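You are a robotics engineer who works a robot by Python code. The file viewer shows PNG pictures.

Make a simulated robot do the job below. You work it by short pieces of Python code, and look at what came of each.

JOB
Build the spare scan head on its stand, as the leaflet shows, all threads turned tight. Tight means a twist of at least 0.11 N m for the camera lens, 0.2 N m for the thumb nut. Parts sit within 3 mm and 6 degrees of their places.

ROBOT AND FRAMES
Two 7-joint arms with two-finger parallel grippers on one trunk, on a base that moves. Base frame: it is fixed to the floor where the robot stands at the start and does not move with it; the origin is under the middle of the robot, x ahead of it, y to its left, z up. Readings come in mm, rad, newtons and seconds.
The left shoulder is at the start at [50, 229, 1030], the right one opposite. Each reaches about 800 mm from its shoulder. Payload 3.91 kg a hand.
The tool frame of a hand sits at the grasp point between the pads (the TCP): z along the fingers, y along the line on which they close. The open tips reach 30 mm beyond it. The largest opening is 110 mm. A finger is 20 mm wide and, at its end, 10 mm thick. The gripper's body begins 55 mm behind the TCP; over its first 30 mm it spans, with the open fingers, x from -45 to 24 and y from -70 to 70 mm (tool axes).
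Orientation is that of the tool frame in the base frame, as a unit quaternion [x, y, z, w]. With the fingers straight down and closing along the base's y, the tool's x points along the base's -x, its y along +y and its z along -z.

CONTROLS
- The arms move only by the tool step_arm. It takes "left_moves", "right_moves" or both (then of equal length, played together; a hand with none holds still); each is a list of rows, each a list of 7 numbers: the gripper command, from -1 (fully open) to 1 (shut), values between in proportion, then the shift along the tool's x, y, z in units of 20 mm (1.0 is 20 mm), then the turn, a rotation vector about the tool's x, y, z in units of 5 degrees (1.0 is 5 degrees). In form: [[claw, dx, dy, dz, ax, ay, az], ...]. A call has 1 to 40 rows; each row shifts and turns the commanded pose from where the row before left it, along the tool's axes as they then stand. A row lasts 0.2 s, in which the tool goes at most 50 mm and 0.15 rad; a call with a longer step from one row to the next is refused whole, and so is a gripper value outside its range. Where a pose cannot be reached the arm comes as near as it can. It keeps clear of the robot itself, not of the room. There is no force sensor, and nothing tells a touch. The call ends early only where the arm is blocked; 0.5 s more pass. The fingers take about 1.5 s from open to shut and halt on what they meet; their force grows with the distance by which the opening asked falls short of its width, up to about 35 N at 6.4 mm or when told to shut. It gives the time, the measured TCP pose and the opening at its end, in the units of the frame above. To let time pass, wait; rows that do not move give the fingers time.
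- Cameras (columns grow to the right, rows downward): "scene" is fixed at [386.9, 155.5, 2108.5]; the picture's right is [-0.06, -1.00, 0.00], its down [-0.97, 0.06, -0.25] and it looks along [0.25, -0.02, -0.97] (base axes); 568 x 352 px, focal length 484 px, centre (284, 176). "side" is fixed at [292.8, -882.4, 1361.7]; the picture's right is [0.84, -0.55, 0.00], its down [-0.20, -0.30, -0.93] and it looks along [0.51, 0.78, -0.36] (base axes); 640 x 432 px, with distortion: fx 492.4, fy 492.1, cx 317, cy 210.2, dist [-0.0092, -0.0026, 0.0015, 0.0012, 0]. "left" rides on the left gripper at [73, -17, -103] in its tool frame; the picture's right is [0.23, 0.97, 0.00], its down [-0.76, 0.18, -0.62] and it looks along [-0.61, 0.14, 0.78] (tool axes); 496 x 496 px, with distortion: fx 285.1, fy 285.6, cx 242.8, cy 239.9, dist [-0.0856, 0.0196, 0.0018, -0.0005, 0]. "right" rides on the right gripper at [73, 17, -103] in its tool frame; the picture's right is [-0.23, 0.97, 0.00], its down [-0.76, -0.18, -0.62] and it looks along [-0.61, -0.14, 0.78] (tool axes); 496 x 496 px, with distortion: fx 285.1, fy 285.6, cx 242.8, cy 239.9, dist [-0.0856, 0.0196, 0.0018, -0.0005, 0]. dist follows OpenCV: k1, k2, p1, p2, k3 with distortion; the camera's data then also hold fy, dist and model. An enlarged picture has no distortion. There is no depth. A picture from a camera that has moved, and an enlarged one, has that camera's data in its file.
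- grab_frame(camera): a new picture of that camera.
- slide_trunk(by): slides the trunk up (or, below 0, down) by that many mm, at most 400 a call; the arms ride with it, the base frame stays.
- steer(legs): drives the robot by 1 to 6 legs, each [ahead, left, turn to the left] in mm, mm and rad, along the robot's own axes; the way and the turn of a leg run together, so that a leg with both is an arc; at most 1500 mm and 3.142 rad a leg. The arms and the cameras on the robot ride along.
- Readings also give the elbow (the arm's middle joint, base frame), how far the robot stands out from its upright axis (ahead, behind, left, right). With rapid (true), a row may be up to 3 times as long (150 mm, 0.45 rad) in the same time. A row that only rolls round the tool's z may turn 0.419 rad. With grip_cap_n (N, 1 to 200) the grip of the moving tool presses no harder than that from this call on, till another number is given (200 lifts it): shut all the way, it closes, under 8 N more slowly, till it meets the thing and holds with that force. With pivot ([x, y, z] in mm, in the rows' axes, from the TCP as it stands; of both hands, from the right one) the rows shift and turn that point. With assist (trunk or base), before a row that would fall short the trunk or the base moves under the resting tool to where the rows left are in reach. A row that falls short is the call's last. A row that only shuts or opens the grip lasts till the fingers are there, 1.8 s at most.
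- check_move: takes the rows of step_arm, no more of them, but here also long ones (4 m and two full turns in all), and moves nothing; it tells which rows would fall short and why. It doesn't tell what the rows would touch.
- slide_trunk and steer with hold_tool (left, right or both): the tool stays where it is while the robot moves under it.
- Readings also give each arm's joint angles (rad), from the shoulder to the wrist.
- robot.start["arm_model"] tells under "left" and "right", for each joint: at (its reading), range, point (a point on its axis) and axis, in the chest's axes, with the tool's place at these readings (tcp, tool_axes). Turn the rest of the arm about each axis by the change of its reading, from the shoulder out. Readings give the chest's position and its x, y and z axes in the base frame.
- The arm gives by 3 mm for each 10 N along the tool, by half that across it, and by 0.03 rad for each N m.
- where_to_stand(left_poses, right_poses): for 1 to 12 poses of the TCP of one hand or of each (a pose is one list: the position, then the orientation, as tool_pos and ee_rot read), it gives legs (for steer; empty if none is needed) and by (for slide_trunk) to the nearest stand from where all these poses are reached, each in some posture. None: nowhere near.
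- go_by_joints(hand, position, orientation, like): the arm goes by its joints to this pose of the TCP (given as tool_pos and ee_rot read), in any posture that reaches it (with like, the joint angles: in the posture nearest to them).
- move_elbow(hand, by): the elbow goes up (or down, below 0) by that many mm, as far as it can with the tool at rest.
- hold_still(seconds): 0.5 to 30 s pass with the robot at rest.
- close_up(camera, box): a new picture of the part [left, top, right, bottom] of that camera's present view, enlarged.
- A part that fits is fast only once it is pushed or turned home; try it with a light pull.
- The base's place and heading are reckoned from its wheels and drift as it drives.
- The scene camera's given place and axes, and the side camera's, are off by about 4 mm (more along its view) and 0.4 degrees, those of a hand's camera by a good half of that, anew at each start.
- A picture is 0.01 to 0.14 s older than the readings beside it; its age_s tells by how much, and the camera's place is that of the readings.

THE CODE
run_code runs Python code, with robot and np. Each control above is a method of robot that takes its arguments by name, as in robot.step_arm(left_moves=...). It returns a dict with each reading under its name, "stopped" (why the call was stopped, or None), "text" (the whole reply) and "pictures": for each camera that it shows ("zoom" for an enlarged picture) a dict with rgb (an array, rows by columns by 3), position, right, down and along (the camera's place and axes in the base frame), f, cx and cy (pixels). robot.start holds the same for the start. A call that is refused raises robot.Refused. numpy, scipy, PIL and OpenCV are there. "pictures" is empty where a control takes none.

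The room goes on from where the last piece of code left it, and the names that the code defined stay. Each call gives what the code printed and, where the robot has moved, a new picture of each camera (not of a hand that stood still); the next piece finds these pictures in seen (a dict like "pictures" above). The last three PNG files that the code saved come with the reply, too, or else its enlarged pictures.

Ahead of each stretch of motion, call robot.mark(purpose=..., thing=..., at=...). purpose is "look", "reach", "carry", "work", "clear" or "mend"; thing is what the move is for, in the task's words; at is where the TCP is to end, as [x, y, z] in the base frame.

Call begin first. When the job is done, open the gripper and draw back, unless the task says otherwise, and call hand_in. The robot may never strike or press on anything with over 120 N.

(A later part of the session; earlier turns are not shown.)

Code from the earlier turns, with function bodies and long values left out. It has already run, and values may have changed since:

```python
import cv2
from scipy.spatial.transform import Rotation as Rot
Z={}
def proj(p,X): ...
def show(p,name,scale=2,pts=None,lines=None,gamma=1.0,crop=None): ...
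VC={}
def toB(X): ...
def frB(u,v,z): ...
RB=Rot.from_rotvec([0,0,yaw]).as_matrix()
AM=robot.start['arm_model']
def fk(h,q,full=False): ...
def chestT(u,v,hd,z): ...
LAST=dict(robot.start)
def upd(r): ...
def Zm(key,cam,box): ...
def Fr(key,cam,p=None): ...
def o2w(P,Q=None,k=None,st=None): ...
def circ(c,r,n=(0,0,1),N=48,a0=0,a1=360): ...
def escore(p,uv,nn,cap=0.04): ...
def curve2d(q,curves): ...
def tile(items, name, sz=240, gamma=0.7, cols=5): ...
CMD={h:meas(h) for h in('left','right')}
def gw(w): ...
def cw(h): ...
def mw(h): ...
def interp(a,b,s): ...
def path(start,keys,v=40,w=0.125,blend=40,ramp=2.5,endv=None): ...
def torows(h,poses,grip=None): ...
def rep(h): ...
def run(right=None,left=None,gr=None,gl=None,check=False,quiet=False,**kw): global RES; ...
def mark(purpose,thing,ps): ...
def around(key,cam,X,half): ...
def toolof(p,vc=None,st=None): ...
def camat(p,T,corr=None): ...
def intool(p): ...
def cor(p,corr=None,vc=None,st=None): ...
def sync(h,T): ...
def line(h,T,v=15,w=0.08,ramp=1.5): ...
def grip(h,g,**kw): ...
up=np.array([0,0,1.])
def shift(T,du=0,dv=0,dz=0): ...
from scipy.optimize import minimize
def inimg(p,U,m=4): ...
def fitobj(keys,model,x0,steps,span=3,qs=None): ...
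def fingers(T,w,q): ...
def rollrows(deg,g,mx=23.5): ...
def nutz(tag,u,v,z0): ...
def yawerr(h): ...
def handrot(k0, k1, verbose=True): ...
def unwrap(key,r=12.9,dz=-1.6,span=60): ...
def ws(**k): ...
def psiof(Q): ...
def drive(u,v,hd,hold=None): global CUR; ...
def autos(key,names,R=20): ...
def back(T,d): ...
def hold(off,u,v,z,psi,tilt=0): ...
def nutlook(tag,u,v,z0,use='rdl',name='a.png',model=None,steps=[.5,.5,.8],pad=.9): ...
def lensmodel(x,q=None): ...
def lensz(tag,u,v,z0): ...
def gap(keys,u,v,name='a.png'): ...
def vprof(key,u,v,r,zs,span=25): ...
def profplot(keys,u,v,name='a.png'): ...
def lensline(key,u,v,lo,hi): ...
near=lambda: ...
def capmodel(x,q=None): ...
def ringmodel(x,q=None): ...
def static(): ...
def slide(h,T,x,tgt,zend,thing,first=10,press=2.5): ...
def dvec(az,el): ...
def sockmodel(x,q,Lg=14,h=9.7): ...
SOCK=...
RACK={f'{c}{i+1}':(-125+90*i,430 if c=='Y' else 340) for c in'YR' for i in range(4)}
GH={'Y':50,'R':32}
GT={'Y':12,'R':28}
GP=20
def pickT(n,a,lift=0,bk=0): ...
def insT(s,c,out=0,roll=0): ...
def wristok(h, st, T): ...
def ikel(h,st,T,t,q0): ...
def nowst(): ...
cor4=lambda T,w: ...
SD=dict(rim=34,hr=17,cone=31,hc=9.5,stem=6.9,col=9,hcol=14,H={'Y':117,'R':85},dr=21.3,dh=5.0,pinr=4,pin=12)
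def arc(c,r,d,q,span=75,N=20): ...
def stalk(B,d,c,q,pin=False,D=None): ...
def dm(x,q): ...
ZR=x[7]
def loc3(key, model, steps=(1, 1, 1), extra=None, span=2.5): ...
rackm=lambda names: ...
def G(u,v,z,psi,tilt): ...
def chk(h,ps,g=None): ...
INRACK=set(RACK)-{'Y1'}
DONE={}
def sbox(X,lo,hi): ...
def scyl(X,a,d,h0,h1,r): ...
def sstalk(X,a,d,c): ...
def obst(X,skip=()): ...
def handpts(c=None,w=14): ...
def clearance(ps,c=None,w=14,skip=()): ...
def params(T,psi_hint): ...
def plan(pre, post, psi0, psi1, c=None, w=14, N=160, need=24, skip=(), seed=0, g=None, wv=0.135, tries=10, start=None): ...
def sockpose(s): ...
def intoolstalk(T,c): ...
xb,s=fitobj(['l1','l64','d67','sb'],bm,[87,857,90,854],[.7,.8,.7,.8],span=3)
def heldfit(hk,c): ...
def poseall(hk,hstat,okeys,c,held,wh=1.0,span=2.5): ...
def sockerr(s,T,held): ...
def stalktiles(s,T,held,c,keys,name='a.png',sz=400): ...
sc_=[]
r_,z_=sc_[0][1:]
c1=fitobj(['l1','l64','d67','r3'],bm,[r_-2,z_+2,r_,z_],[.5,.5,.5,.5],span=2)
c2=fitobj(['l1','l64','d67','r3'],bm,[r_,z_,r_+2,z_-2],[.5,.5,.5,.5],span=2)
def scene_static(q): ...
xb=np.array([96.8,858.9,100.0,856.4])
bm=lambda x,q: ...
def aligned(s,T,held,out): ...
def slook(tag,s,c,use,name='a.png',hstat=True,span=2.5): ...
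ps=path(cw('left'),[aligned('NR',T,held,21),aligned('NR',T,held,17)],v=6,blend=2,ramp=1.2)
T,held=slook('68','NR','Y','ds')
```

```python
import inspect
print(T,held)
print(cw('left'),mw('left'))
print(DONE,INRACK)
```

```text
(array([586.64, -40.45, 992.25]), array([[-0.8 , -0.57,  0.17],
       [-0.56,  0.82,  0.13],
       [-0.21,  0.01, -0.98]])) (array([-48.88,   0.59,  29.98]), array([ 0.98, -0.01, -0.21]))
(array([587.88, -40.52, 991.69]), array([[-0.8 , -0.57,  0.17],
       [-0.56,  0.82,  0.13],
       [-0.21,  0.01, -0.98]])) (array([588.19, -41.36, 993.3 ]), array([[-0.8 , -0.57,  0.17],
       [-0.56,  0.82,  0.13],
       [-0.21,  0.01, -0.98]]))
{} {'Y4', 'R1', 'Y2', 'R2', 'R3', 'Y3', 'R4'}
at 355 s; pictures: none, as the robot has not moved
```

```python
sync('left',T)
A1=aligned('NR',T,held,15.5); A2=aligned('NR',T,held,-1.5)
mark('work','long target stalk',A2)
ps=path(cw('left'),[A1,A2],v=3.0,w=.03,blend=1,ramp=1.5)
print(len(ps))
r=run(left=ps,gl=1)
print(cw('left')[0]@RB,mw('left')[0]@RB)
T,held=slook('69','NR','Y','ds')
```

```text
8
left t 356.9 uvz [-100.04 -141.69  991.5 ] err uvz [-0.71 -2.01 -0.18] rot [-0.09  0.12  0.21] w 13.0 q [ 1.89  0.43 -1.55  2.09 -1.34  1.75 -0.5 ]
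[599.46  71.66 991.68] [598.74  69.65 991.5 ]
held [ 0.08 -0.11 -0.61 -0.11 -0.29] 0.42
pose [-1.48  0.39  0.19] [ 0.03 -0.01 -0.05] [0.24 0.43 0.22]
collar out 1.31; tip side 0.26 up 0.09; lean side -0.01 up 0.05 deg
at 357 s; pictures: scene, left, side, a.png
```

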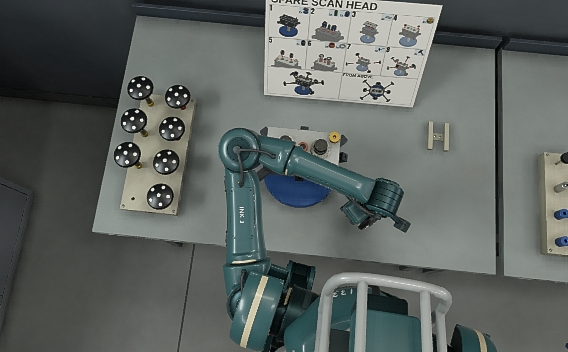

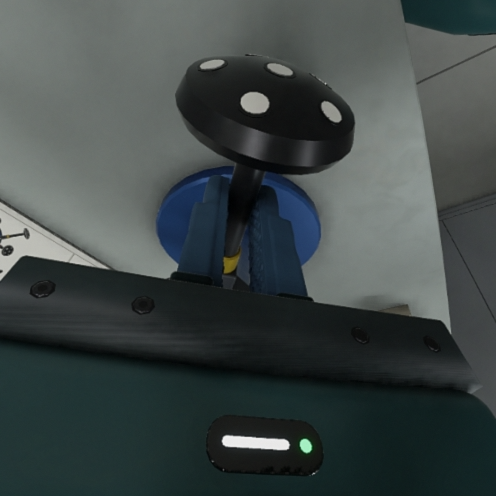

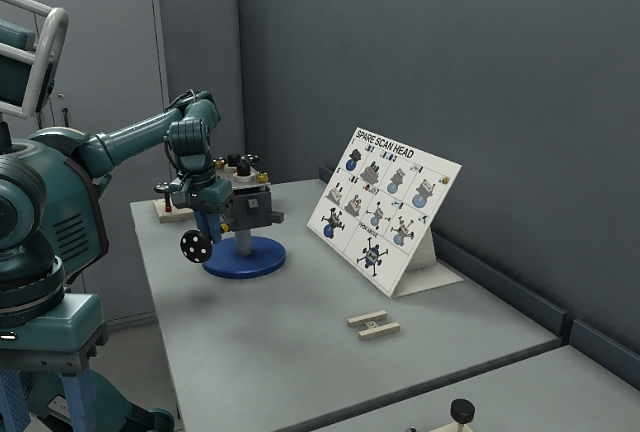

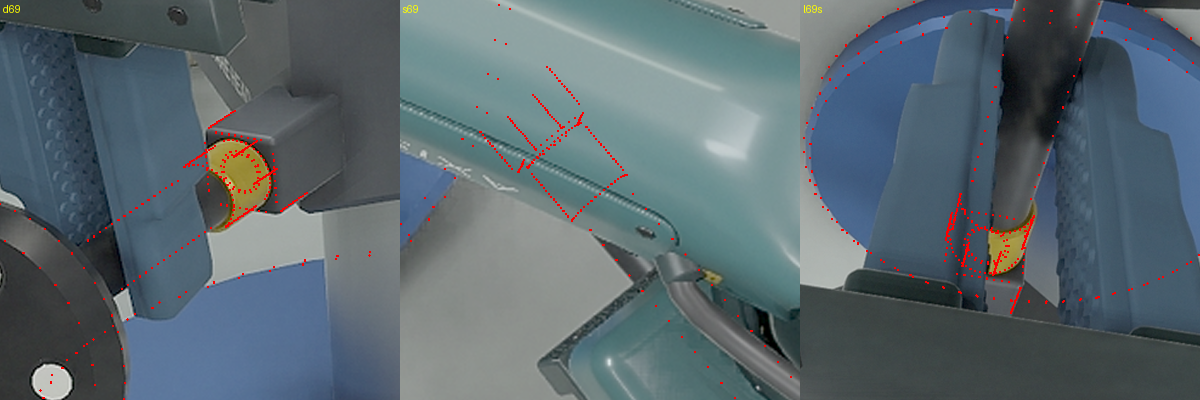

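```python
M,dd=sockpose('NR')
around('d69z','side',M+5*dd,22)
show(cor(Z['d69z']),'a.png',2,gamma=.6)
print(Z['d69z']['rgb'].shape)
print(VC[Z['l69h']['pose']], (mw('left')[0]-cw('left')[0])@dd)
print(RES['text'][:1500])
```

```text
(435, 640, 3)
[-1.4   0.63  0.19  0.   -0.   -0.  ] 1.9268204803141507
t: 356.9
left_tool_pos: [603.9, -29.4, 991.5]
left_ee_rot: [-0.297, 0.949, 0.035, 0.099]
left_width: 13.0
left_joint angles: [1.887, 0.435, -1.546, 2.087, -1.337, 1.754, -0.496]
left_elbow: [694.5, 223.5, 1174.0]
right_tool_pos: [280.6, -464.3, 1048.3]
right_ee_rot: [-0.443, 0.897, 0.0, 0.001]
right_width: 51.9
right_joint angles: [1.047, 2.18, -0.679, 2.203, -1.066, 1.738, 2.032]
right_elbow: [-4.3, -388.0, 1180.0]
left joints allow a turn about the tool's z of: [2.443, -4.363]
trunk travel left (down, up): [-304.0, 199.0]
robot x, y, heading: [259.0, 31.7, -0.393]
stands out: [393.0, 295.0, 394.0, 557.0]
chest position: [262.1, 29.7, 1083.0]
chest axes: [[0.9248, -0.3804, 0.0006], [0.3804, 0.9248, 0.0009], [-0.0009, -0.0006, 1.0]]
at 357 s; pictures: a.png
```

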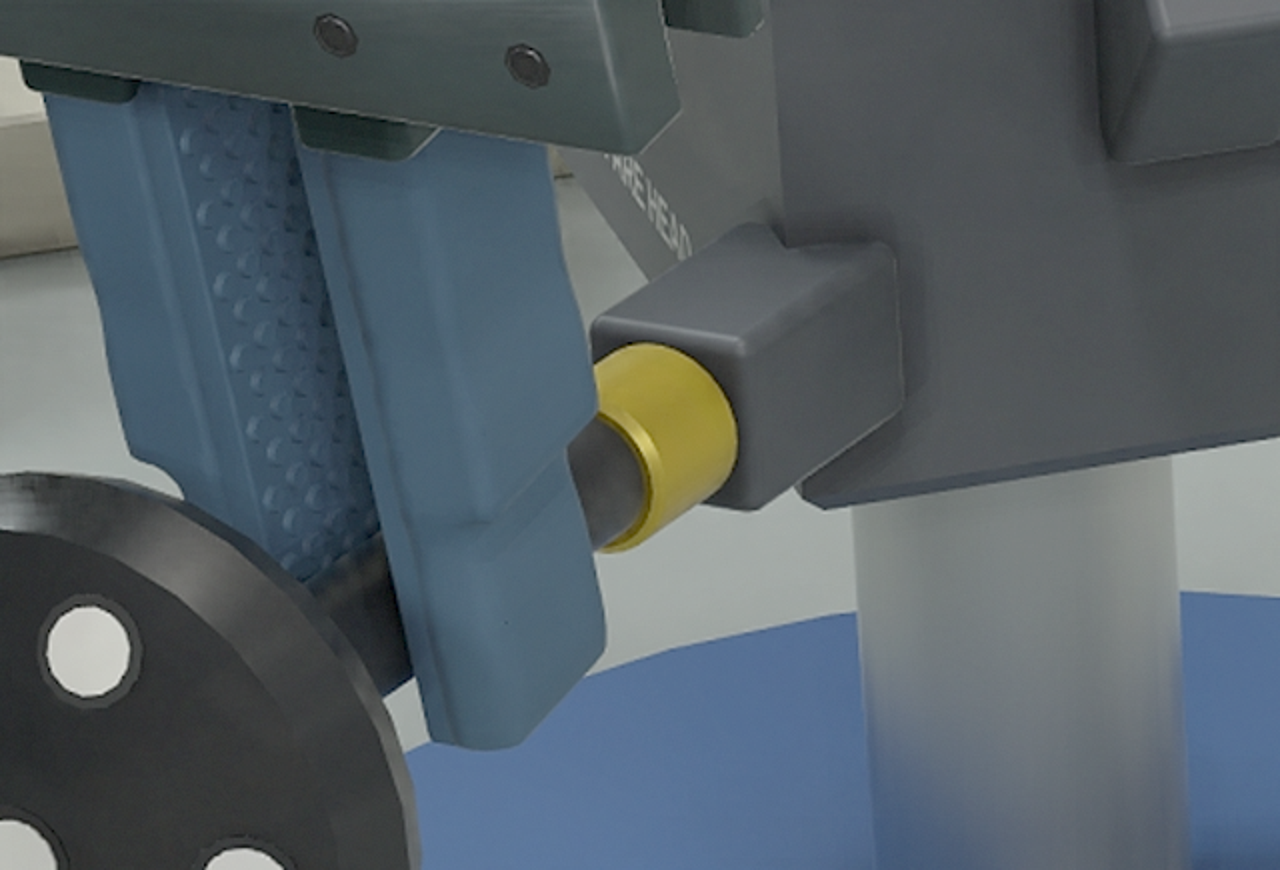

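```python
C0=cw('left')
A3=(C0[0]-2.0*dd,C0[1])
r=run(left=line('left',A3,1.0),gl=1)
print((mw('left')[0]-cw('left')[0])@dd)
around('d70z','side',M+5*dd,22)
def flow(k0,k1,boxes):
    a=cv2.cvtColor(Z[k0]['rgb'],cv2.COLOR_RGB2GRAY).astype(np.float32); b=cv2.cvtColor(Z[k1]['rgb'],cv2.COLOR_RGB2GRAY).astype(np.float32)
    out=[]
    for (x0,y0,x1,y1) in boxes:
        m=np.zeros(a.shape,np.uint8); m[y0:y1,x0:x1]=1
        W=np.array([[1,0,x0],[0,1,y0]],np.float32)
        try:
            cc,W=cv2.findTransformECC(a[y0:y1,x0:x1],b,W,cv2.MOTION_TRANSLATION,(3,100,1e-5),None,5); out.append((round(cc,3),np.round(W[:,2]-[x0,y0],2)))
        except Exception as e: out.append(None)
    return out
print(flow('d69z','d70z',[(305,165,375,280),(375,110,470,260),(20,240,200,400),(200,180,300,380)]))
print('px/mm',Z['d70z']['f']/np.linalg.norm(cor(Z['d70z'])['position']-M), proj(cor(Z['d70z']),M+dd)-proj(cor(Z['d70z']),M))
show(cor(Z['d70z']),'a.png',2,gamma=.6)
```

```text
left t 357.7 uvz [ -99.94 -141.67  991.5 ] err uvz [-2.03 -3.41 -0.18] rot [-0.13  0.23  0.1 ] w 13.0 q [ 1.89  0.44 -1.55  2.09 -1.34  1.75 -0.5 ]
3.8450116283691487
[(1.0, array([ 0.05, -0.03])), (1.0, array([ 0.02, -0.01])), (1.0, array([-0.02, -0.14])), (0.998, array([-0.03, -0.03]))]
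px/mm 4.680712604283977 [[-2.51  1.71]]
at 358 s; pictures: scene, side, a.png
```

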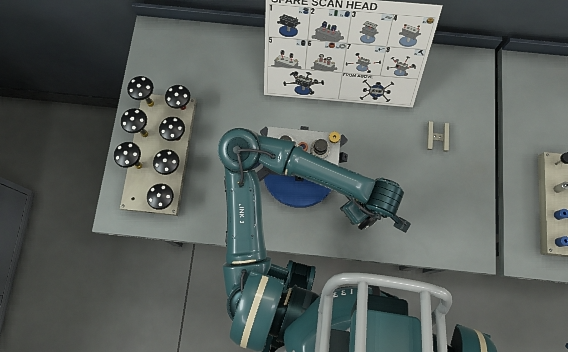

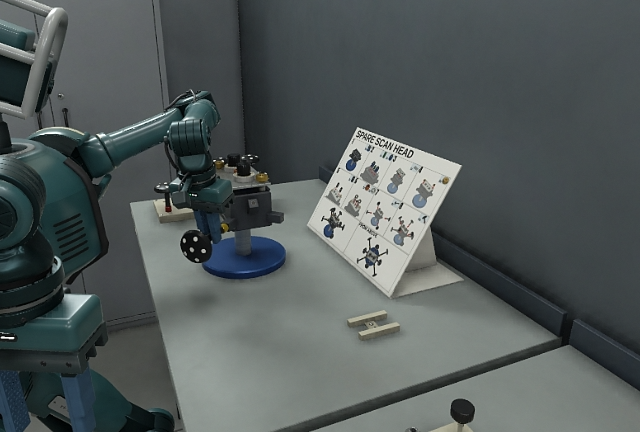

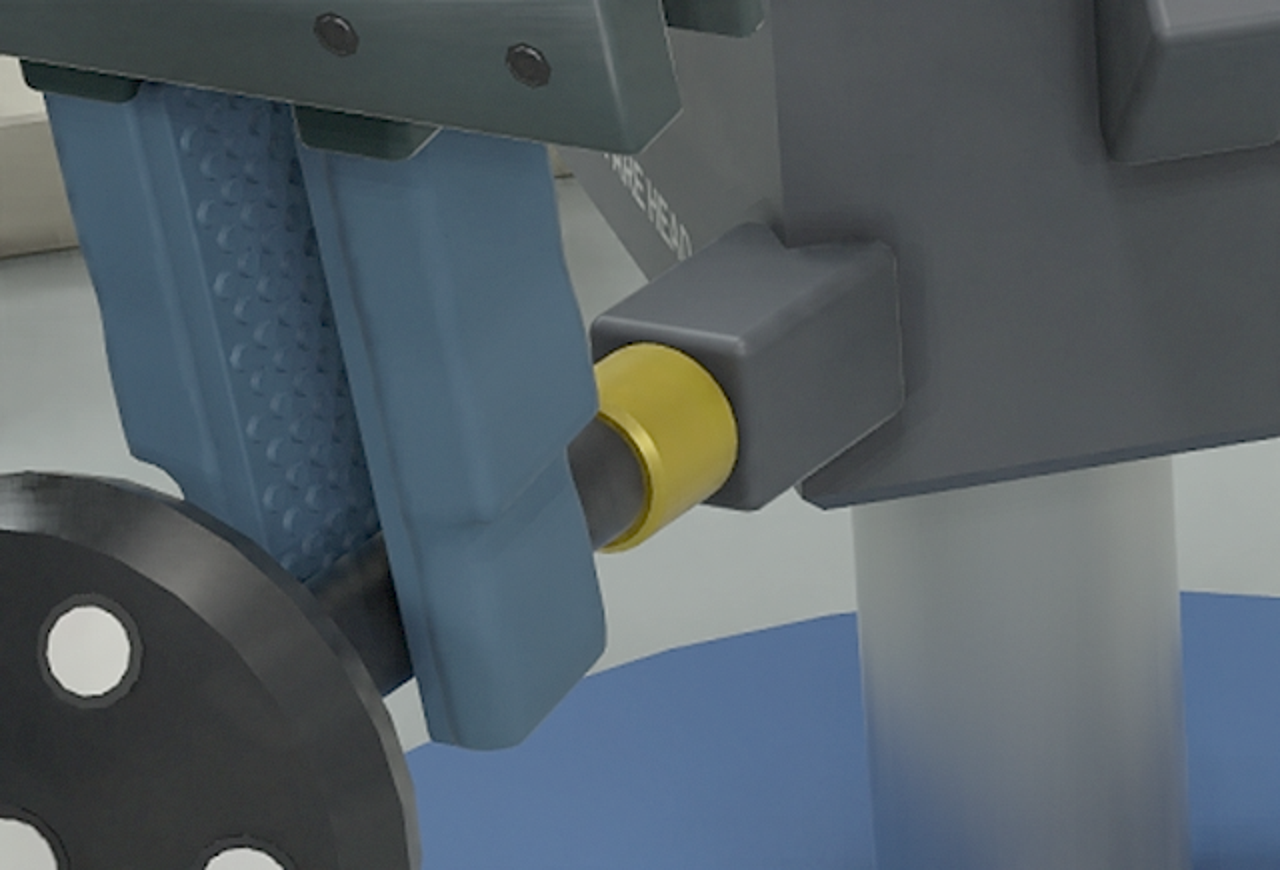

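```python
C0=cw('left')
A4=(C0[0]+4.7*dd,C0[1])
r=run(left=line('left',A4,2.0),gl=1)
print((mw('left')[0]-cw('left')[0])@dd)
around('d71z','side',M+5*dd,22)
print(flow('d69z','d71z',[(305,165,375,280),(375,110,470,260),(20,240,200,400),(200,180,300,380)]))
```

```text
left t 358.7 uvz [ -99.94 -141.67  991.5 ] err uvz [ 1.3  -0.09 -0.18] rot [-0.14  0.22  0.21] w 13.0 q [ 1.89  0.43 -1.54  2.08 -1.34  1.76 -0.5 ]
-0.8549883716308523
[(1.0, array([0.1 , 0.02])), (1.0, array([ 0.08, -0.01])), (0.999, array([0.19, 0.32])), (0.997, array([0.11, 0.11]))]
at 359 s; pictures: scene, side, 562_zoom.png
```

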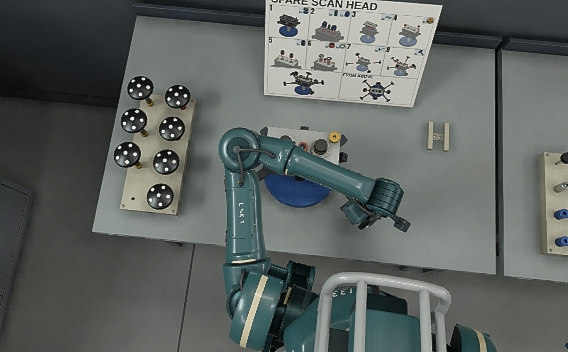

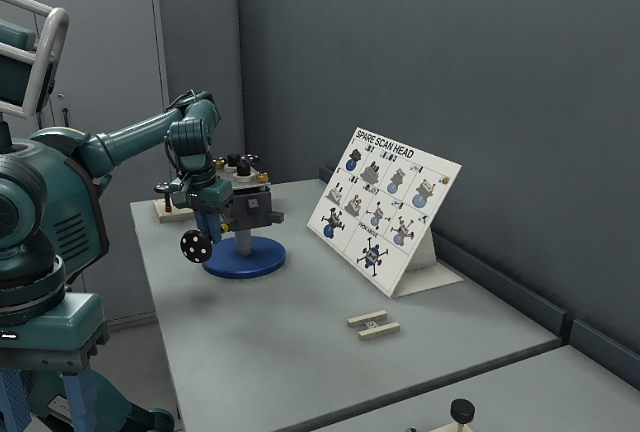

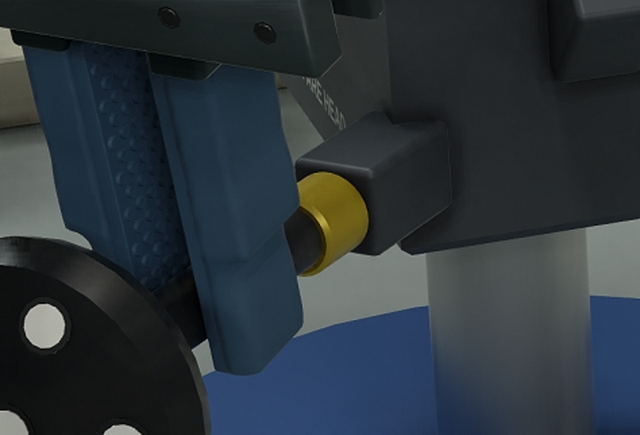

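```python
C0=cw('left')
A5=(C0[0]+0.9*dd,C0[1])
r=run(left=[A5],gl=1)
print((mw('left')[0]-cw('left')[0])@dd)
around('d72z','side',M+5*dd,22)
print(flow('d69z','d72z',[(305,165,375,280),(375,110,470,260),(20,240,200,400),(200,180,300,380)]))
```

```text
left t 359.0 uvz [ -99.94 -141.67  991.5 ] err uvz [ 1.93  0.55 -0.18] rot [-0.14  0.22  0.21] w 13.0 q [ 1.89  0.43 -1.54  2.08 -1.33  1.76 -0.5 ]
-1.7549883716309351
[(1.0, array([0.13, 0.02])), (1.0, array([ 0.09, -0.02])), (0.999, array([0.25, 0.42])), (0.997, array([0.14, 0.12]))]
at 359 s; pictures: scene, side, 565_zoom.png
```

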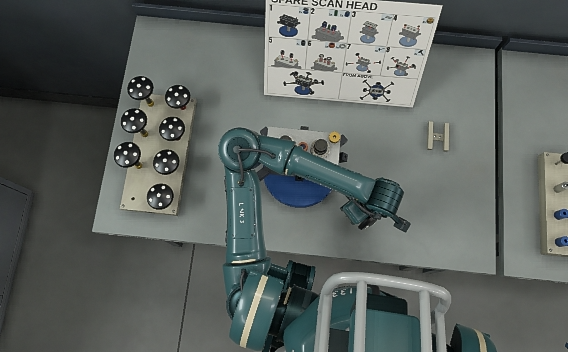

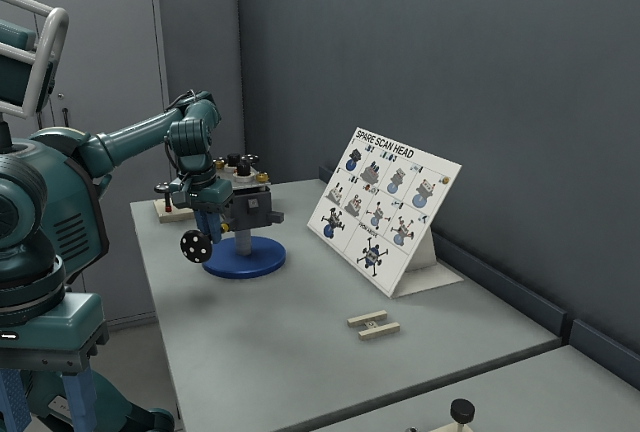

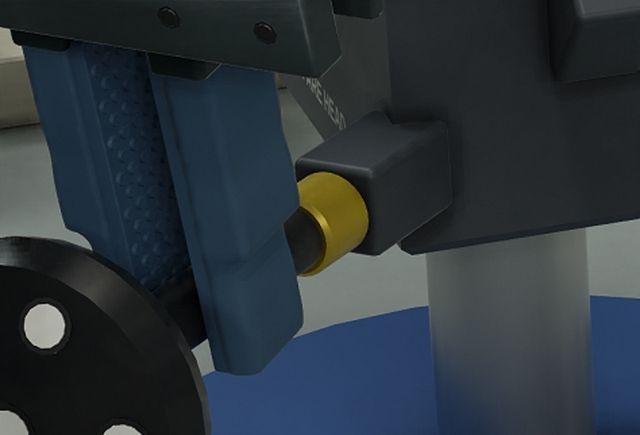

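```python
DONE['NR']='Y'
C0=cw('left'); N0=(C0[0]-1.3*dd,C0[1])
INRACK.discard('Y2')
PS=plan([back(N0,55)],[pickT('Y2',-35,30,70),pickT('Y2',-35,0,42)],45,145,None,36,g=gw(36),start=N0)
INRACK.add('Y2')
print(clearance(PS,None,36))
for p in PS[::3]: print(toB(p[0]))
```

```text
plan: try 0 rows 23 clear [(24, 'sockF', 3), (25, 'R1', 16), (27, 'body', 6), (36, 'stalkNR', 0)] 29s
[(-5, 'Y2', 18), (9, 'stalkNR', 0), (24, 'sockF', 5), (27, 'body', 8)]
[-102.1  -142.5   999.34]
[-110.26  -81.9  1053.54]
[-110.48   33.21 1065.66]
[ -99.39  121.26 1065.6 ]
[ -87.3   205.39 1063.96]
[ -89.05  306.63 1035.48]
[-100.06  411.35  991.05]
[-88.8  467.51 932.12]
at 359 s; pictures: scene, side
```

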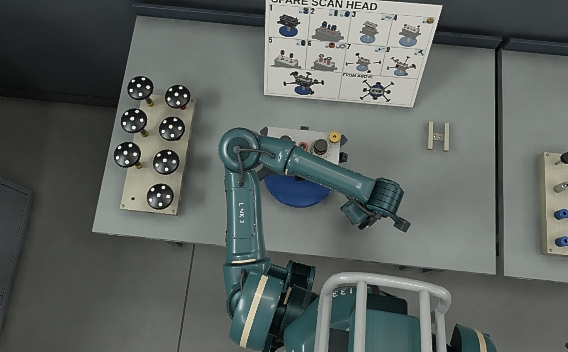

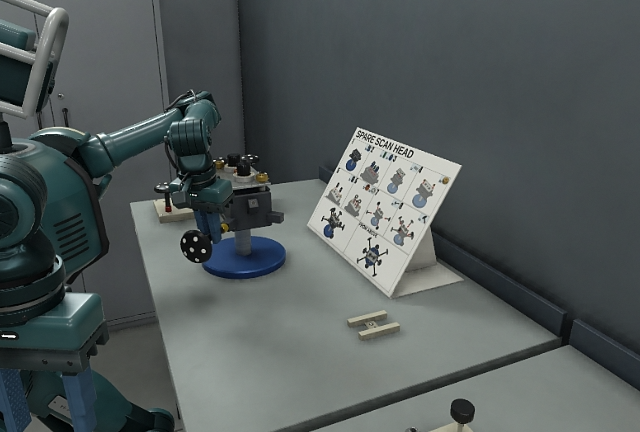

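```python
PS=plan([back(N0,55)],[pickT('Y2',-35,15,85),pickT('Y2',-35,0,42)],45,145,None,36,g=gw(36),start=N0)
print(clearance(PS,None,36))
for p in PS[::2]: print(toB(p[0]))
```

```text
plan: try 0 rows 23 clear [(25, 'R1', 15), (27, 'Y2', 16), (30, 'sockF', 3), (35, 'stalkNR', 0)] 28s
[(9, 'stalkNR', 0), (24, 'Y2', 20), (25, 'R1', 17), (30, 'sockF', 5)]
[-102.08 -142.49  999.23]
[-111.63 -121.82 1047.2 ]
[-119.46  -47.71 1056.57]
[-127.22   26.69 1064.54]
[-141.61  102.34 1063.72]
[-160.89  175.47 1055.55]
[-180.17  248.59 1047.37]
[-187.99  318.55 1033.49]
[-166.9   377.26 1006.12]
[-142.58  434.35  977.34]
[-107.18  479.25  941.55]
[-84.9  464.77 925.89]
at 359 s; pictures: scene, side
```

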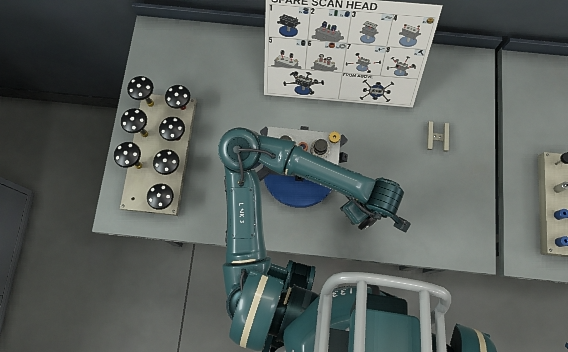

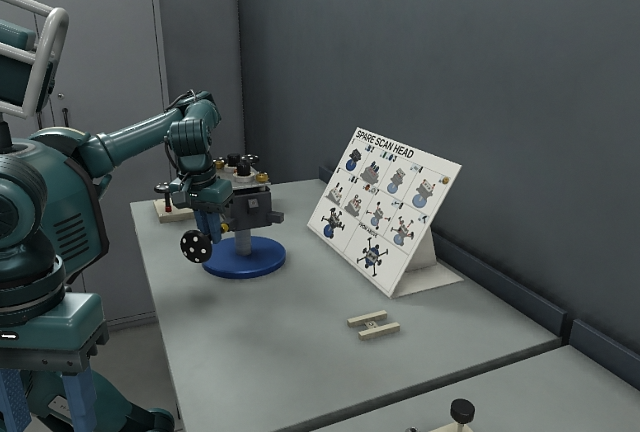

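```python
mark('clear','long target stalk',back(N0,55))
run(left=[N0],gl=1,quiet=True); grip('left',gw(36))
run(left=PS[:3],gl=gw(36),quiet=True) if False else None
mark('reach','long target stalk',pickT('Y2',-35))
r=run(left=PS,gl=gw(36))
def racklook(tag,n):
    B=frB(*RACK[n],ZR); around('l'+tag,'left',B+[0,0,70 if n[0]=='Y' else 50],110); around('d'+tag,'side',B+[0,0,60],45)
    T=loc3('l'+tag,rackm(sorted(INRACK)),extra=['d'+tag]); it=[]
    q=cor(Z['l'+tag]); U=curve2d(q,rackm(sorted(INRACK))(q))[0]; show(q,'a.png',1.2,lines=[U] if False else None,gamma=.6) if False else None
    return T
T=racklook('73','Y2')
q=cor(Z['l73']); U=curve2d(q,rackm(sorted(INRACK))(q))[0]
q2=cor(Z['d73']); U2=curve2d(q2,fingers(T,Z['l73']['w'],q2)+rackm(sorted(INRACK))(q2))[0]
around('d73n','side',M+50*dd,45); q3=cor(Z['d73n']); U3=curve2d(q3,stalk(M,dd,'Y',q3))[0]
tile([(Z['l73'],'l',[U],np.array(Z['l73']['rgb'].shape[1::-1])/2,Z['l73']['rgb'].shape[0]/2),(Z['d73'],'d',[U2],np.array(Z['d73']['rgb'].shape[1::-1])/2,Z['d73']['rgb'].shape[0]/2),(Z['d73n'],'NR',[U3],np.array(Z['d73n']['rgb'].shape[1::-1])/2,Z['d73n']['rgb'].shape[1]/2)],'a.png',500,.6)
```

```text
left t 360.4 uvz [ -99.07 -142.03  991.9 ] err uvz [ 1.89 -0.72  0.22] rot [-0.08 -0.39  0.17] w 35.8 q [ 1.89  0.43 -1.54  2.09 -1.34  1.76 -0.49]
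left t 365.4 uvz [-82.81 464.89 923.8 ] err uvz [ 2.09  0.12 -2.09] rot [-0.25 -0.16 -0.06] w 35.8 q [ 2.38  2.3  -1.86  1.2  -0.83  1.49 -1.43]
loc3 l73 [-0.55 -0.42  1.26] [] 0.62 tool [-83.31 464.59 925.94] cmd [-84.9  464.77 925.89]
at 365 s; pictures: scene, left, side, a.png
```

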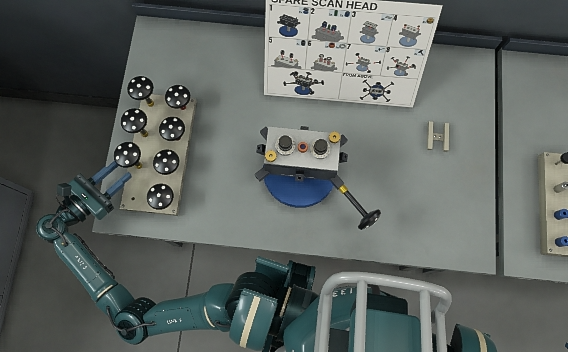

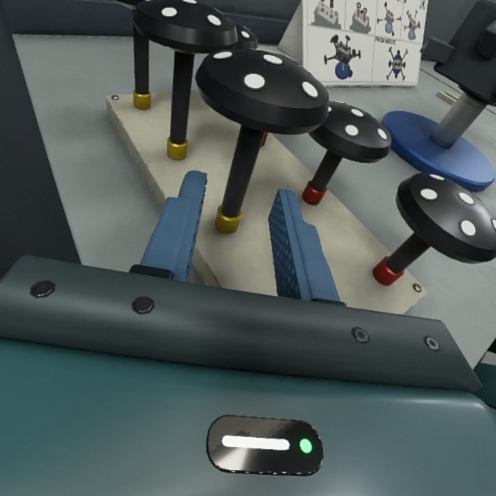

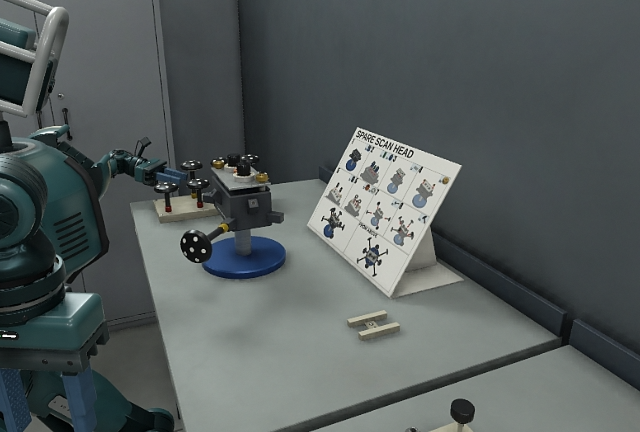

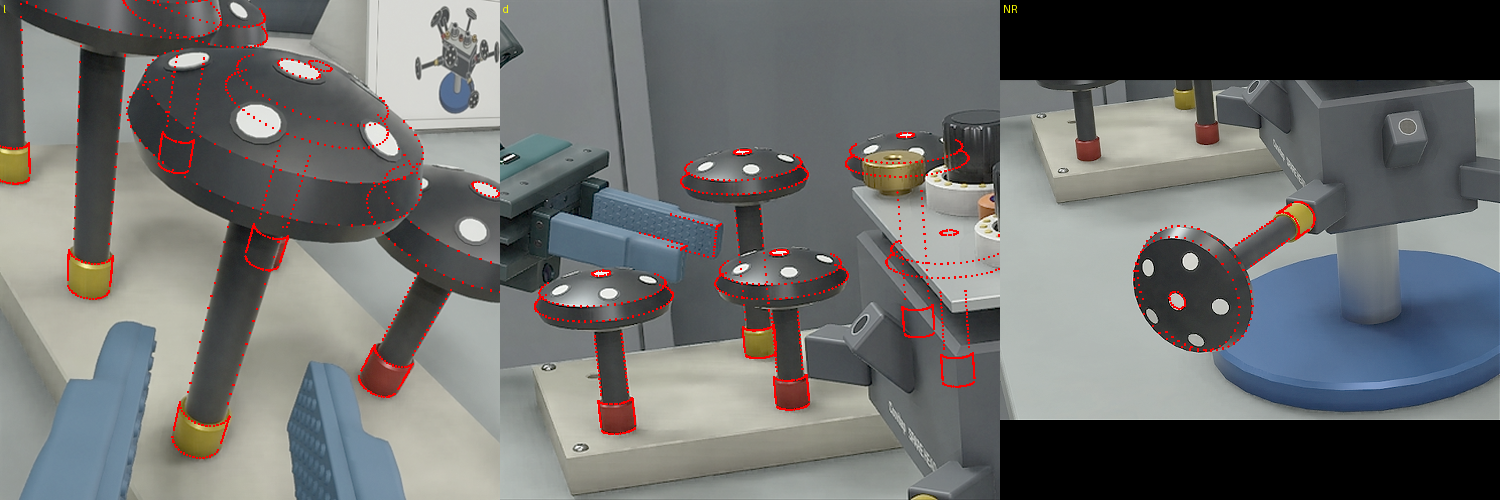

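```python
sync('left',(T[0],cw('left')[1]))
P=pickT('Y2',-35)
r=run(left=line('left',P,14),gl=gw(36))
grip('left',1)
INRACK.discard('Y2')
print(LAST['left_elbow'],toB(o2w(np.array(LAST['left_elbow']))))
Zm('l74h','left',[160,40,370,290]); held=heldfit('l74h','Y')
```

```text
left t 366.7 uvz [-50.84 441.64 916.5 ] err uvz [ 0.41  0.43 -0.66] rot [-0.25 -0.16 -0.06] w 35.8 q [ 2.43  2.3  -1.96  1.27 -0.83  1.38 -1.41]
left t 367.5 uvz [-50.82 441.54 916.5 ] err uvz [ 0.43  0.33 -0.66] rot [-0.27 -0.25 -0.03] w 12.8 q [ 2.43  2.3  -1.96  1.27 -0.83  1.38 -1.41]
[376.3, 492.7, 933.2] [-413.96  333.54  933.2 ]
held [ 0.53 -0.12 -0.61  0.33  0.15] 0.38
at 368 s; pictures: scene, left, side, 581_zoom.png
```

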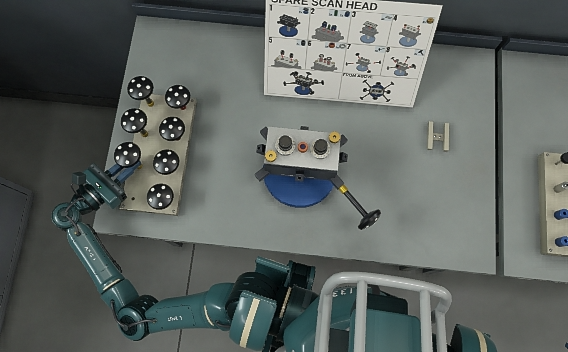

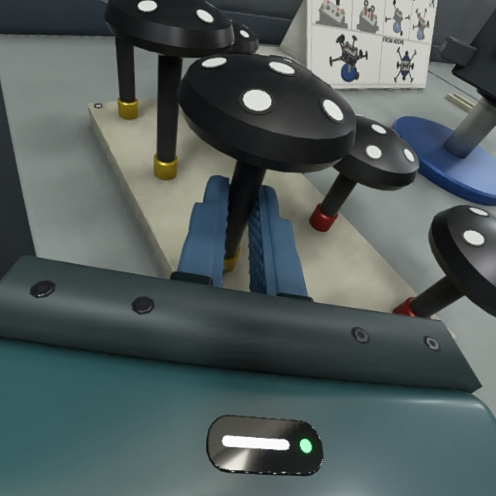

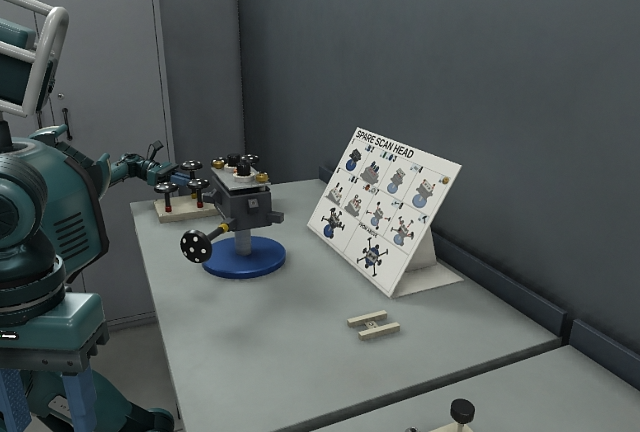

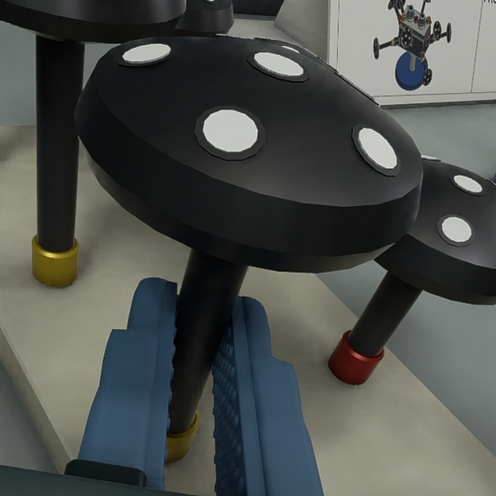

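```python
PS=plan([pickT('Y2',-35,55)],[insT('FR','Y',55),insT('FR','Y',28)],145,135,'Y',g=1,N=200)
if PS:
    print(clearance(PS,'Y',14))
    for p in PS[::2]: print(toB(p[0]))
```

```text
plan: try 0 rows 24 clear [(27, 'R2', 1), (32, 'body', 10), (33, 'sockFR', 18), (48, 'sockB', 16)] 27s
[(-8, 'rack', 0), (12, 'sockFR', 23), (27, 'R2', 3), (32, 'body', 12)]
[-51.25 441.21 924.9 ]
[-51.92 431.63 985.46]
[ -54.51  394.51 1053.29]
[ -43.76  341.21 1103.36]
[  -8.19  272.6  1104.04]
[  27.97  204.15 1102.74]
[  64.13  135.71 1101.44]
[ 100.28   67.26 1100.15]
[ 135.38   -1.6  1097.39]
[ 145.12  -70.2  1066.08]
[ 141.81 -134.29 1022.79]
[ 125.87 -165.87  992.26]
at 368 s; pictures: scene, side
```

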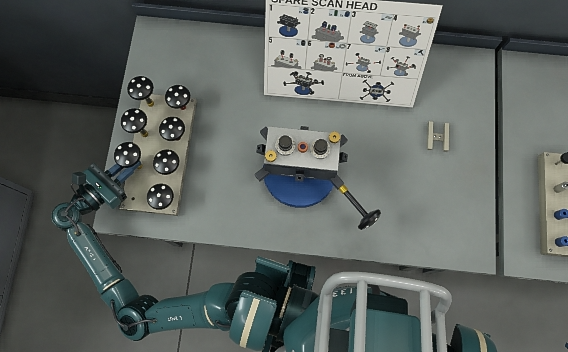

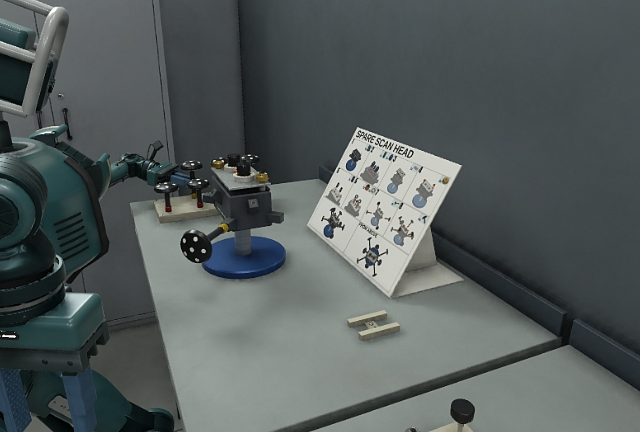

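```python
rows,_=torows('left',PS,1)
r=robot.check_move(left_moves=rows); print(r['text'][:800]); print([k for k in r])
for j in robot.start['arm_model']['left']['joints'] if 'joints' in robot.start['arm_model']['left'] else []: print(j)
print(nowst())
```

```text
every row is in reach
['stopped', 'text', 'every row is in reach', 'pictures']
(np.float64(-446.1555541356898), np.float64(-141.86473310324715), np.float64(-12.452262832432158), np.float64(1084.4))
at 368 s; pictures: scene, side
```

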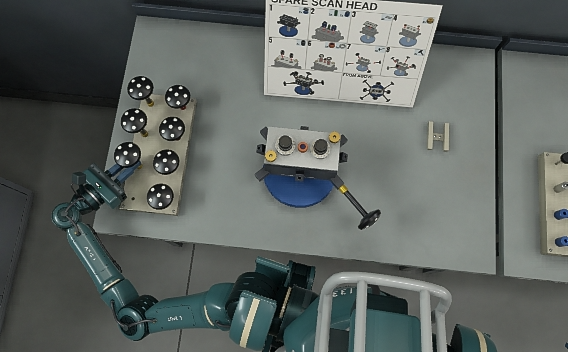

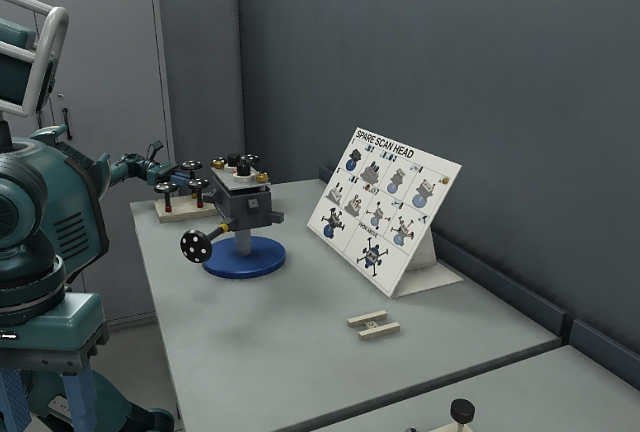

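```python
print(AM['left']['range'])
def simarm(q0,ps,st=None,h='left',W=None,sub=4,pull=None):
    st=nowst() if st is None else st; c,Rc=chestT(*st); q=np.array(q0,float); rg=np.array(AM[h]['range']); out=[]; W=np.ones(7) if W is None else np.array(W,float)
    P,Q=fk(h,q); prev=(c+Rc@P,Rc@Q)
    for T in ps:
        for s in np.linspace(0,1,sub+1)[1:]:
            t=interp(prev,T,s); Pd=Rc.T@(t[0]-c); Qd=Rc.T@t[1]
            for it in range(4):
                P,Q,pts,ax=fk(h,q,True); J=np.vstack([np.cross(ax,P-pts).T/300,ax.T]); e=np.r_[(Pd-P)/300,Rot.from_matrix(Qd@Q.T).as_rotvec()]
                Wi=np.diag(1/W); Jp=Wi@J.T@np.linalg.inv(J@Wi@J.T+1e-5*np.eye(6)); dq=Jp@e
                if pull is not None and it==0: dq+=(np.eye(7)-Jp@J)@(pull[1]*(pull[0]-q))
                q=q+dq
        prev=T; P,Q,pts,ax=fk(h,q,True); out.append((q.copy(),np.array([toB(c+Rc@p) for p in pts])))
    return out
qNR=[1.89,0.43,-1.54,2.09,-1.34,1.76,-0.49]
PSret=path(N0,[back(N0,55),G(-127,27,1064,70,-30),G(-188,318,1033,120,-60),pickT('Y2',-35,15,85),pickT('Y2',-35,0,42)])
o=simarm(qNR,PSret); print(o[-1][0],o[-1][1][3])
q=LAST['left_joint angles']
o=simarm(q,PS)
for (qq,pt),p in zip(o,PS): print(qq,pt[3].round(),pt[5].round())
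```

```text
[[-1.15192, 2.96706], [-0.40143, 2.56563], [-2.56563, 2.56563], [0.03491, 2.51327], [-2.86234, 2.86234], [-2.00713, 2.00713], [-3.00197, 3.00197]]
[ 2.29  2.29 -1.88  1.2  -0.73  1.44 -1.47] [-430.35  341.11  955.03]
[ 2.41  2.3  -1.94  1.28 -0.84  1.38 -1.39] [-415.  336.  936.] [-204.  548.  964.]
[ 2.38  2.28 -1.89  1.31 -0.83  1.38 -1.34] [-416.  340.  944.] [-203.  548.  988.]
[ 2.33  2.26 -1.8   1.39 -0.83  1.38 -1.24] [-419.  345.  956.] [-202.  540. 1027.]
[ 2.28  2.24 -1.71  1.47 -0.83  1.38 -1.14] [-422.  349.  966.] [-200.  526. 1065.]
[ 2.24  2.22 -1.63  1.55 -0.83  1.39 -1.03] [-421.  353.  977.] [-197.  510. 1102.]
[ 2.21  2.18 -1.55  1.61 -0.84  1.4  -0.93] [-416.  359.  989.] [-192.  492. 1139.]
[ 2.17  2.12 -1.5   1.68 -0.87  1.39 -0.84] [-406.  365. 1004.] [-174.  462. 1169.]
[ 2.14  2.05 -1.5   1.75 -0.92  1.37 -0.77] [-392.  371. 1018.] [-148.  428. 1186.]
[ 2.1   1.97 -1.5   1.81 -0.97  1.35 -0.7 ] [-372.  377. 1034.] [-121.  391. 1200.]
[ 2.07  1.87 -1.49  1.84 -1.03  1.34 -0.62] [-345.  380. 1052.] [ -93.  354. 1214.]
[ 2.04  1.75 -1.49  1.85 -1.09  1.35 -0.54] [-313.  379. 1070.] [ -65.  314. 1227.]
[ 2.02  1.62 -1.49  1.83 -1.14  1.37 -0.47] [-277.  373. 1088.] [ -36.  274. 1238.]
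[ 2.01  1.47 -1.51  1.79 -1.18  1.41 -0.41] [-238.  361. 1107.] [  -7.  232. 1249.]
[ 2.01  1.32 -1.52  1.73 -1.21  1.45 -0.37] [-200.  341. 1126.] [  23.  189. 1259.]
[ 2.    1.16 -1.55  1.64 -1.23  1.5  -0.35] [-164.  314. 1144.] [  52.  144. 1267.]
[ 2.    1.   -1.57  1.51 -1.23  1.55 -0.35] [-130.  279. 1161.] [  82.   99. 1274.]
[ 1.99  0.83 -1.6   1.37 -1.24  1.61 -0.36] [-102.  238. 1175.] [ 110.   52. 1278.]
[ 1.98  0.68 -1.63  1.25 -1.25  1.65 -0.32] [ -81.  196. 1183.] [ 129.    1. 1272.]
[ 1.96  0.56 -1.67  1.18 -1.26  1.68 -0.21] [ -68.  160. 1185.] [ 138.  -48. 1255.]
[ 1.93  0.43 -1.71  1.1  -1.26  1.71 -0.1 ] [ -57.  120. 1183.] [ 145.  -96. 1234.]
[ 1.89  0.28 -1.75  0.96 -1.25  1.75 -0.02] [ -51.   74. 1175.] [ 154. -143. 1212.]
[ 1.84  0.12 -1.78  0.77 -1.25  1.81  0.03] [ -51.   23. 1162.] [ 162. -188. 1188.]
[ 1.83  0.13 -1.79  0.82 -1.24  1.82  0.11] [ -50.   27. 1160.] [ 154. -194. 1178.]
[ 1.84  0.17 -1.79  0.89 -1.23  1.81  0.14] [ -49.   38. 1162.] [ 148. -188. 1178.]
at 368 s; pictures: none, as the robot has not moved
```

```python
def armclear(o,rad=(55,45)):
    res=[]
    for i,(q,pt) in enumerate(o):
        S,E,W=pt[1],pt[3],pt[5]
        X=np.array([S+(E-S)*s for s in np.linspace(.2,1,9)]+[E+(W-E)*s for s in np.linspace(0,1,10)]+[E,W]); R_=np.array([48]*9+[42]*10+[62,55])
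        ob=obst(X); k=min(ob,key=lambda k:(ob[k]-R_).min()); res.append((round(float((ob[k]-R_).min())),k,i))
    best={}
    for d,k,i in res:
        if k not in best or d<best[k][0]: best[k]=(d,i)
    return sorted([(d,k,i) for k,(d,i) in best.items()])[:4]
print(armclear(o))
st=nowst()
for dz in(60,80,100):
    st2=(st[0],st[1],st[2],st[3]+dz); C0=cw('left'); S0=(C0[0]+[0,0,dz],C0[1])
    ps=path(S0,[PS[6],PS[8],PS[16],PS[19],insT('FR','Y',55),insT('FR','Y',28)])
    o2=simarm(q,ps,st2); print(dz,armclear(o2),o2[-1][0],o2[-1][1][3].round())
```

```text
[(19, 'lensL', 22), (64, 'nutL', 19), (69, 'table', 0), (120, 'R1', 12)]
60 [(59, 'lensL', 20), (128, 'table', 0), (141, 'R1', 1)] [ 1.8   0.17 -1.93  0.95 -1.17  1.66  0.14] [ -45.   40. 1207.]
80 [(72, 'lensL', 20), (147, 'R1', 0), (181, 'nutL', 10)] [ 1.78  0.17 -1.97  0.96 -1.15  1.61  0.14] [ -44.   39. 1221.]
100 [(85, 'lensR', 19), (88, 'lensL', 18), (157, 'R1', 0), (187, 'nutL', 9)] [ 1.77  0.16 -2.02  0.96 -1.13  1.56  0.14] [ -44.   36. 1236.]
at 368 s; pictures: none, as the robot has not moved
```

```python
def trunk(by,**kw):
    c0=np.array(LAST['chest position']); r=upd(robot.slide_trunk(by=by,**kw)); d=np.array(LAST['chest position'])-c0; print('chest moved',d,r['text'][:60])
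    for h in('left','right'):
        if kw.get('hold_tool')not in(h,'both'): CMD[h]=(CMD[h][0]+np.array([0,0,by]),CMD[h][1])
        rep(h)
    return r
mark('carry','long target stalk',insT('FR','Y',28))
r=trunk(60)
C0=cw('left'); print(toB(C0[0]))
PS=plan([shift(C0,0,0,12)],[insT('FR','Y',55),insT('FR','Y',28)],145,135,'Y',g=1,N=200)
if PS:
    print(clearance(PS,'Y',14)); o=simarm(LAST['left_joint angles'],PS); print(armclear(o),o[-1][0])
    for p in PS[::2]: print(toB(p[0]))
```

```text
chest moved [-0.4  0.6 59.8] t: 368.8
left_tool_pos: [753.5, 536.0, 974.5]
left_ee_rot: [
left t 368.8 uvz [-49.81 441.01 974.5 ] err uvz [ 1.44 -0.2  -2.66] rot [-0.21 -0.1   0.12] w 12.7 q [ 2.44  2.31 -1.96  1.27 -0.85  1.38 -1.41]
right t 368.8 uvz [-342.41 -625.53 1109.2 ] err uvz [ 2.06 -0.76 -1.  ] rot [0. 0. 0.] w 51.9 q [ 1.05  2.18 -0.69  2.2  -1.07  1.73  2.03]
[-51.25 441.21 977.16]
plan: try 0 rows 22 clear [(27, 'R2', 0), (28, 'sockFR', 16), (33, 'nutR', 14), (42, 'body', 13)] 31s
[(12, 'sockFR', 21), (27, 'R2', 2), (33, 'Y3', 1), (33, 'nutR', 16)]
[(49, 'lensL', 20), (129, 'table', 0), (143, 'R1', 1), (145, 'body', 12)] [ 1.76  0.18 -1.85  0.94 -1.25  1.7   0.16]
[-50.99 440.77 984.89]
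[ -29.91  404.75 1025.49]
[  -3.04  358.85 1071.23]
[  32.12  300.59 1101.27]
[  73.3   235.16 1090.48]
[ 114.44  169.89 1078.14]
[ 150.55  102.3  1064.71]
[ 153.2    27.   1045.92]
[ 148.19  -48.47 1026.31]
[ 143.18 -123.93 1006.7 ]
[ 125.92 -165.92  992.26]
at 369 s; pictures: scene, right, left, side
```

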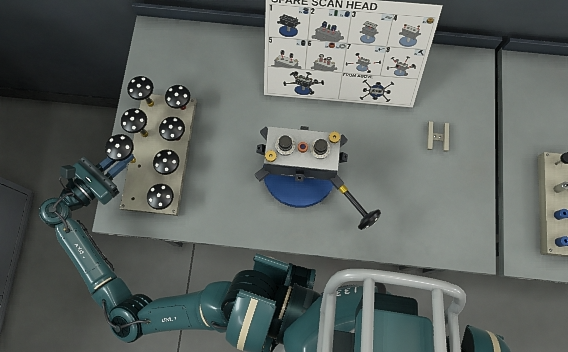

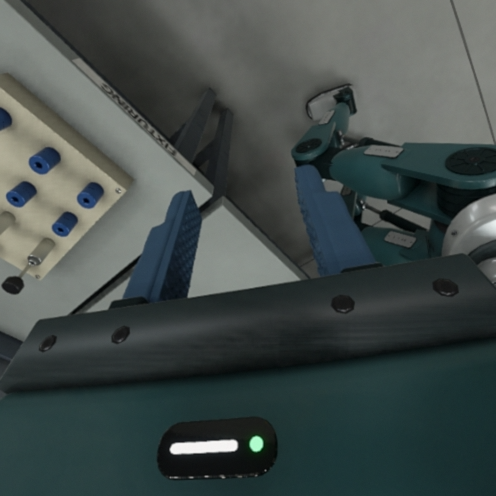

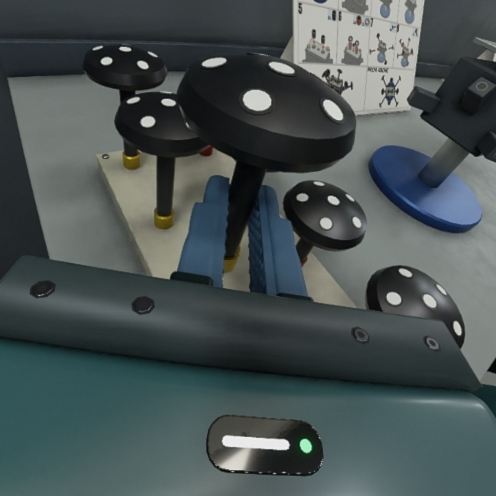

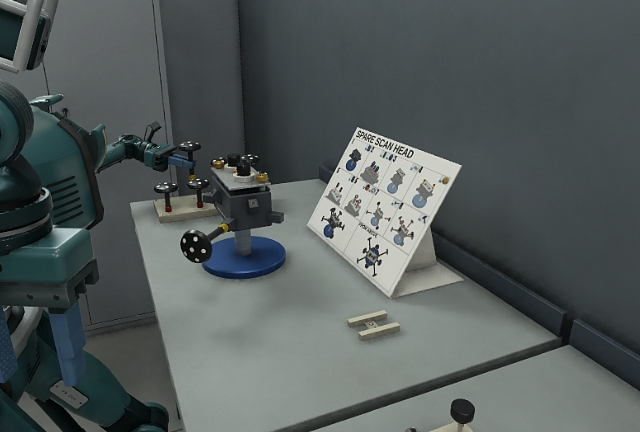

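```python
r=run(left=PS,gl=1)
print(toB(o2w(np.array(LAST['left_elbow']))))
T,held=slook('75','FR','Y','ds')
```

```text
left t 373.6 uvz [ 121.36 -160.94  995.1 ] err uvz [ 0.97 -0.54  2.84] rot [-0.43 -0.21  0.24] w 12.7 q [ 1.76  0.18 -1.82  0.94 -1.26  1.71  0.16]
[ -44.44   44.13 1193.3 ]
held [ 0.43  0.03 -0.38  0.29 -0.02] 0.4
pose [-1.26  0.18 -0.4 ] [ 0.04  0.05 -0.03] [0.21 0.51 0.38]
collar out 28.82; tip side -0.37 up 3.07; lean side 0.25 up 0.12 deg
at 374 s; pictures: scene, left, side, a.png
```

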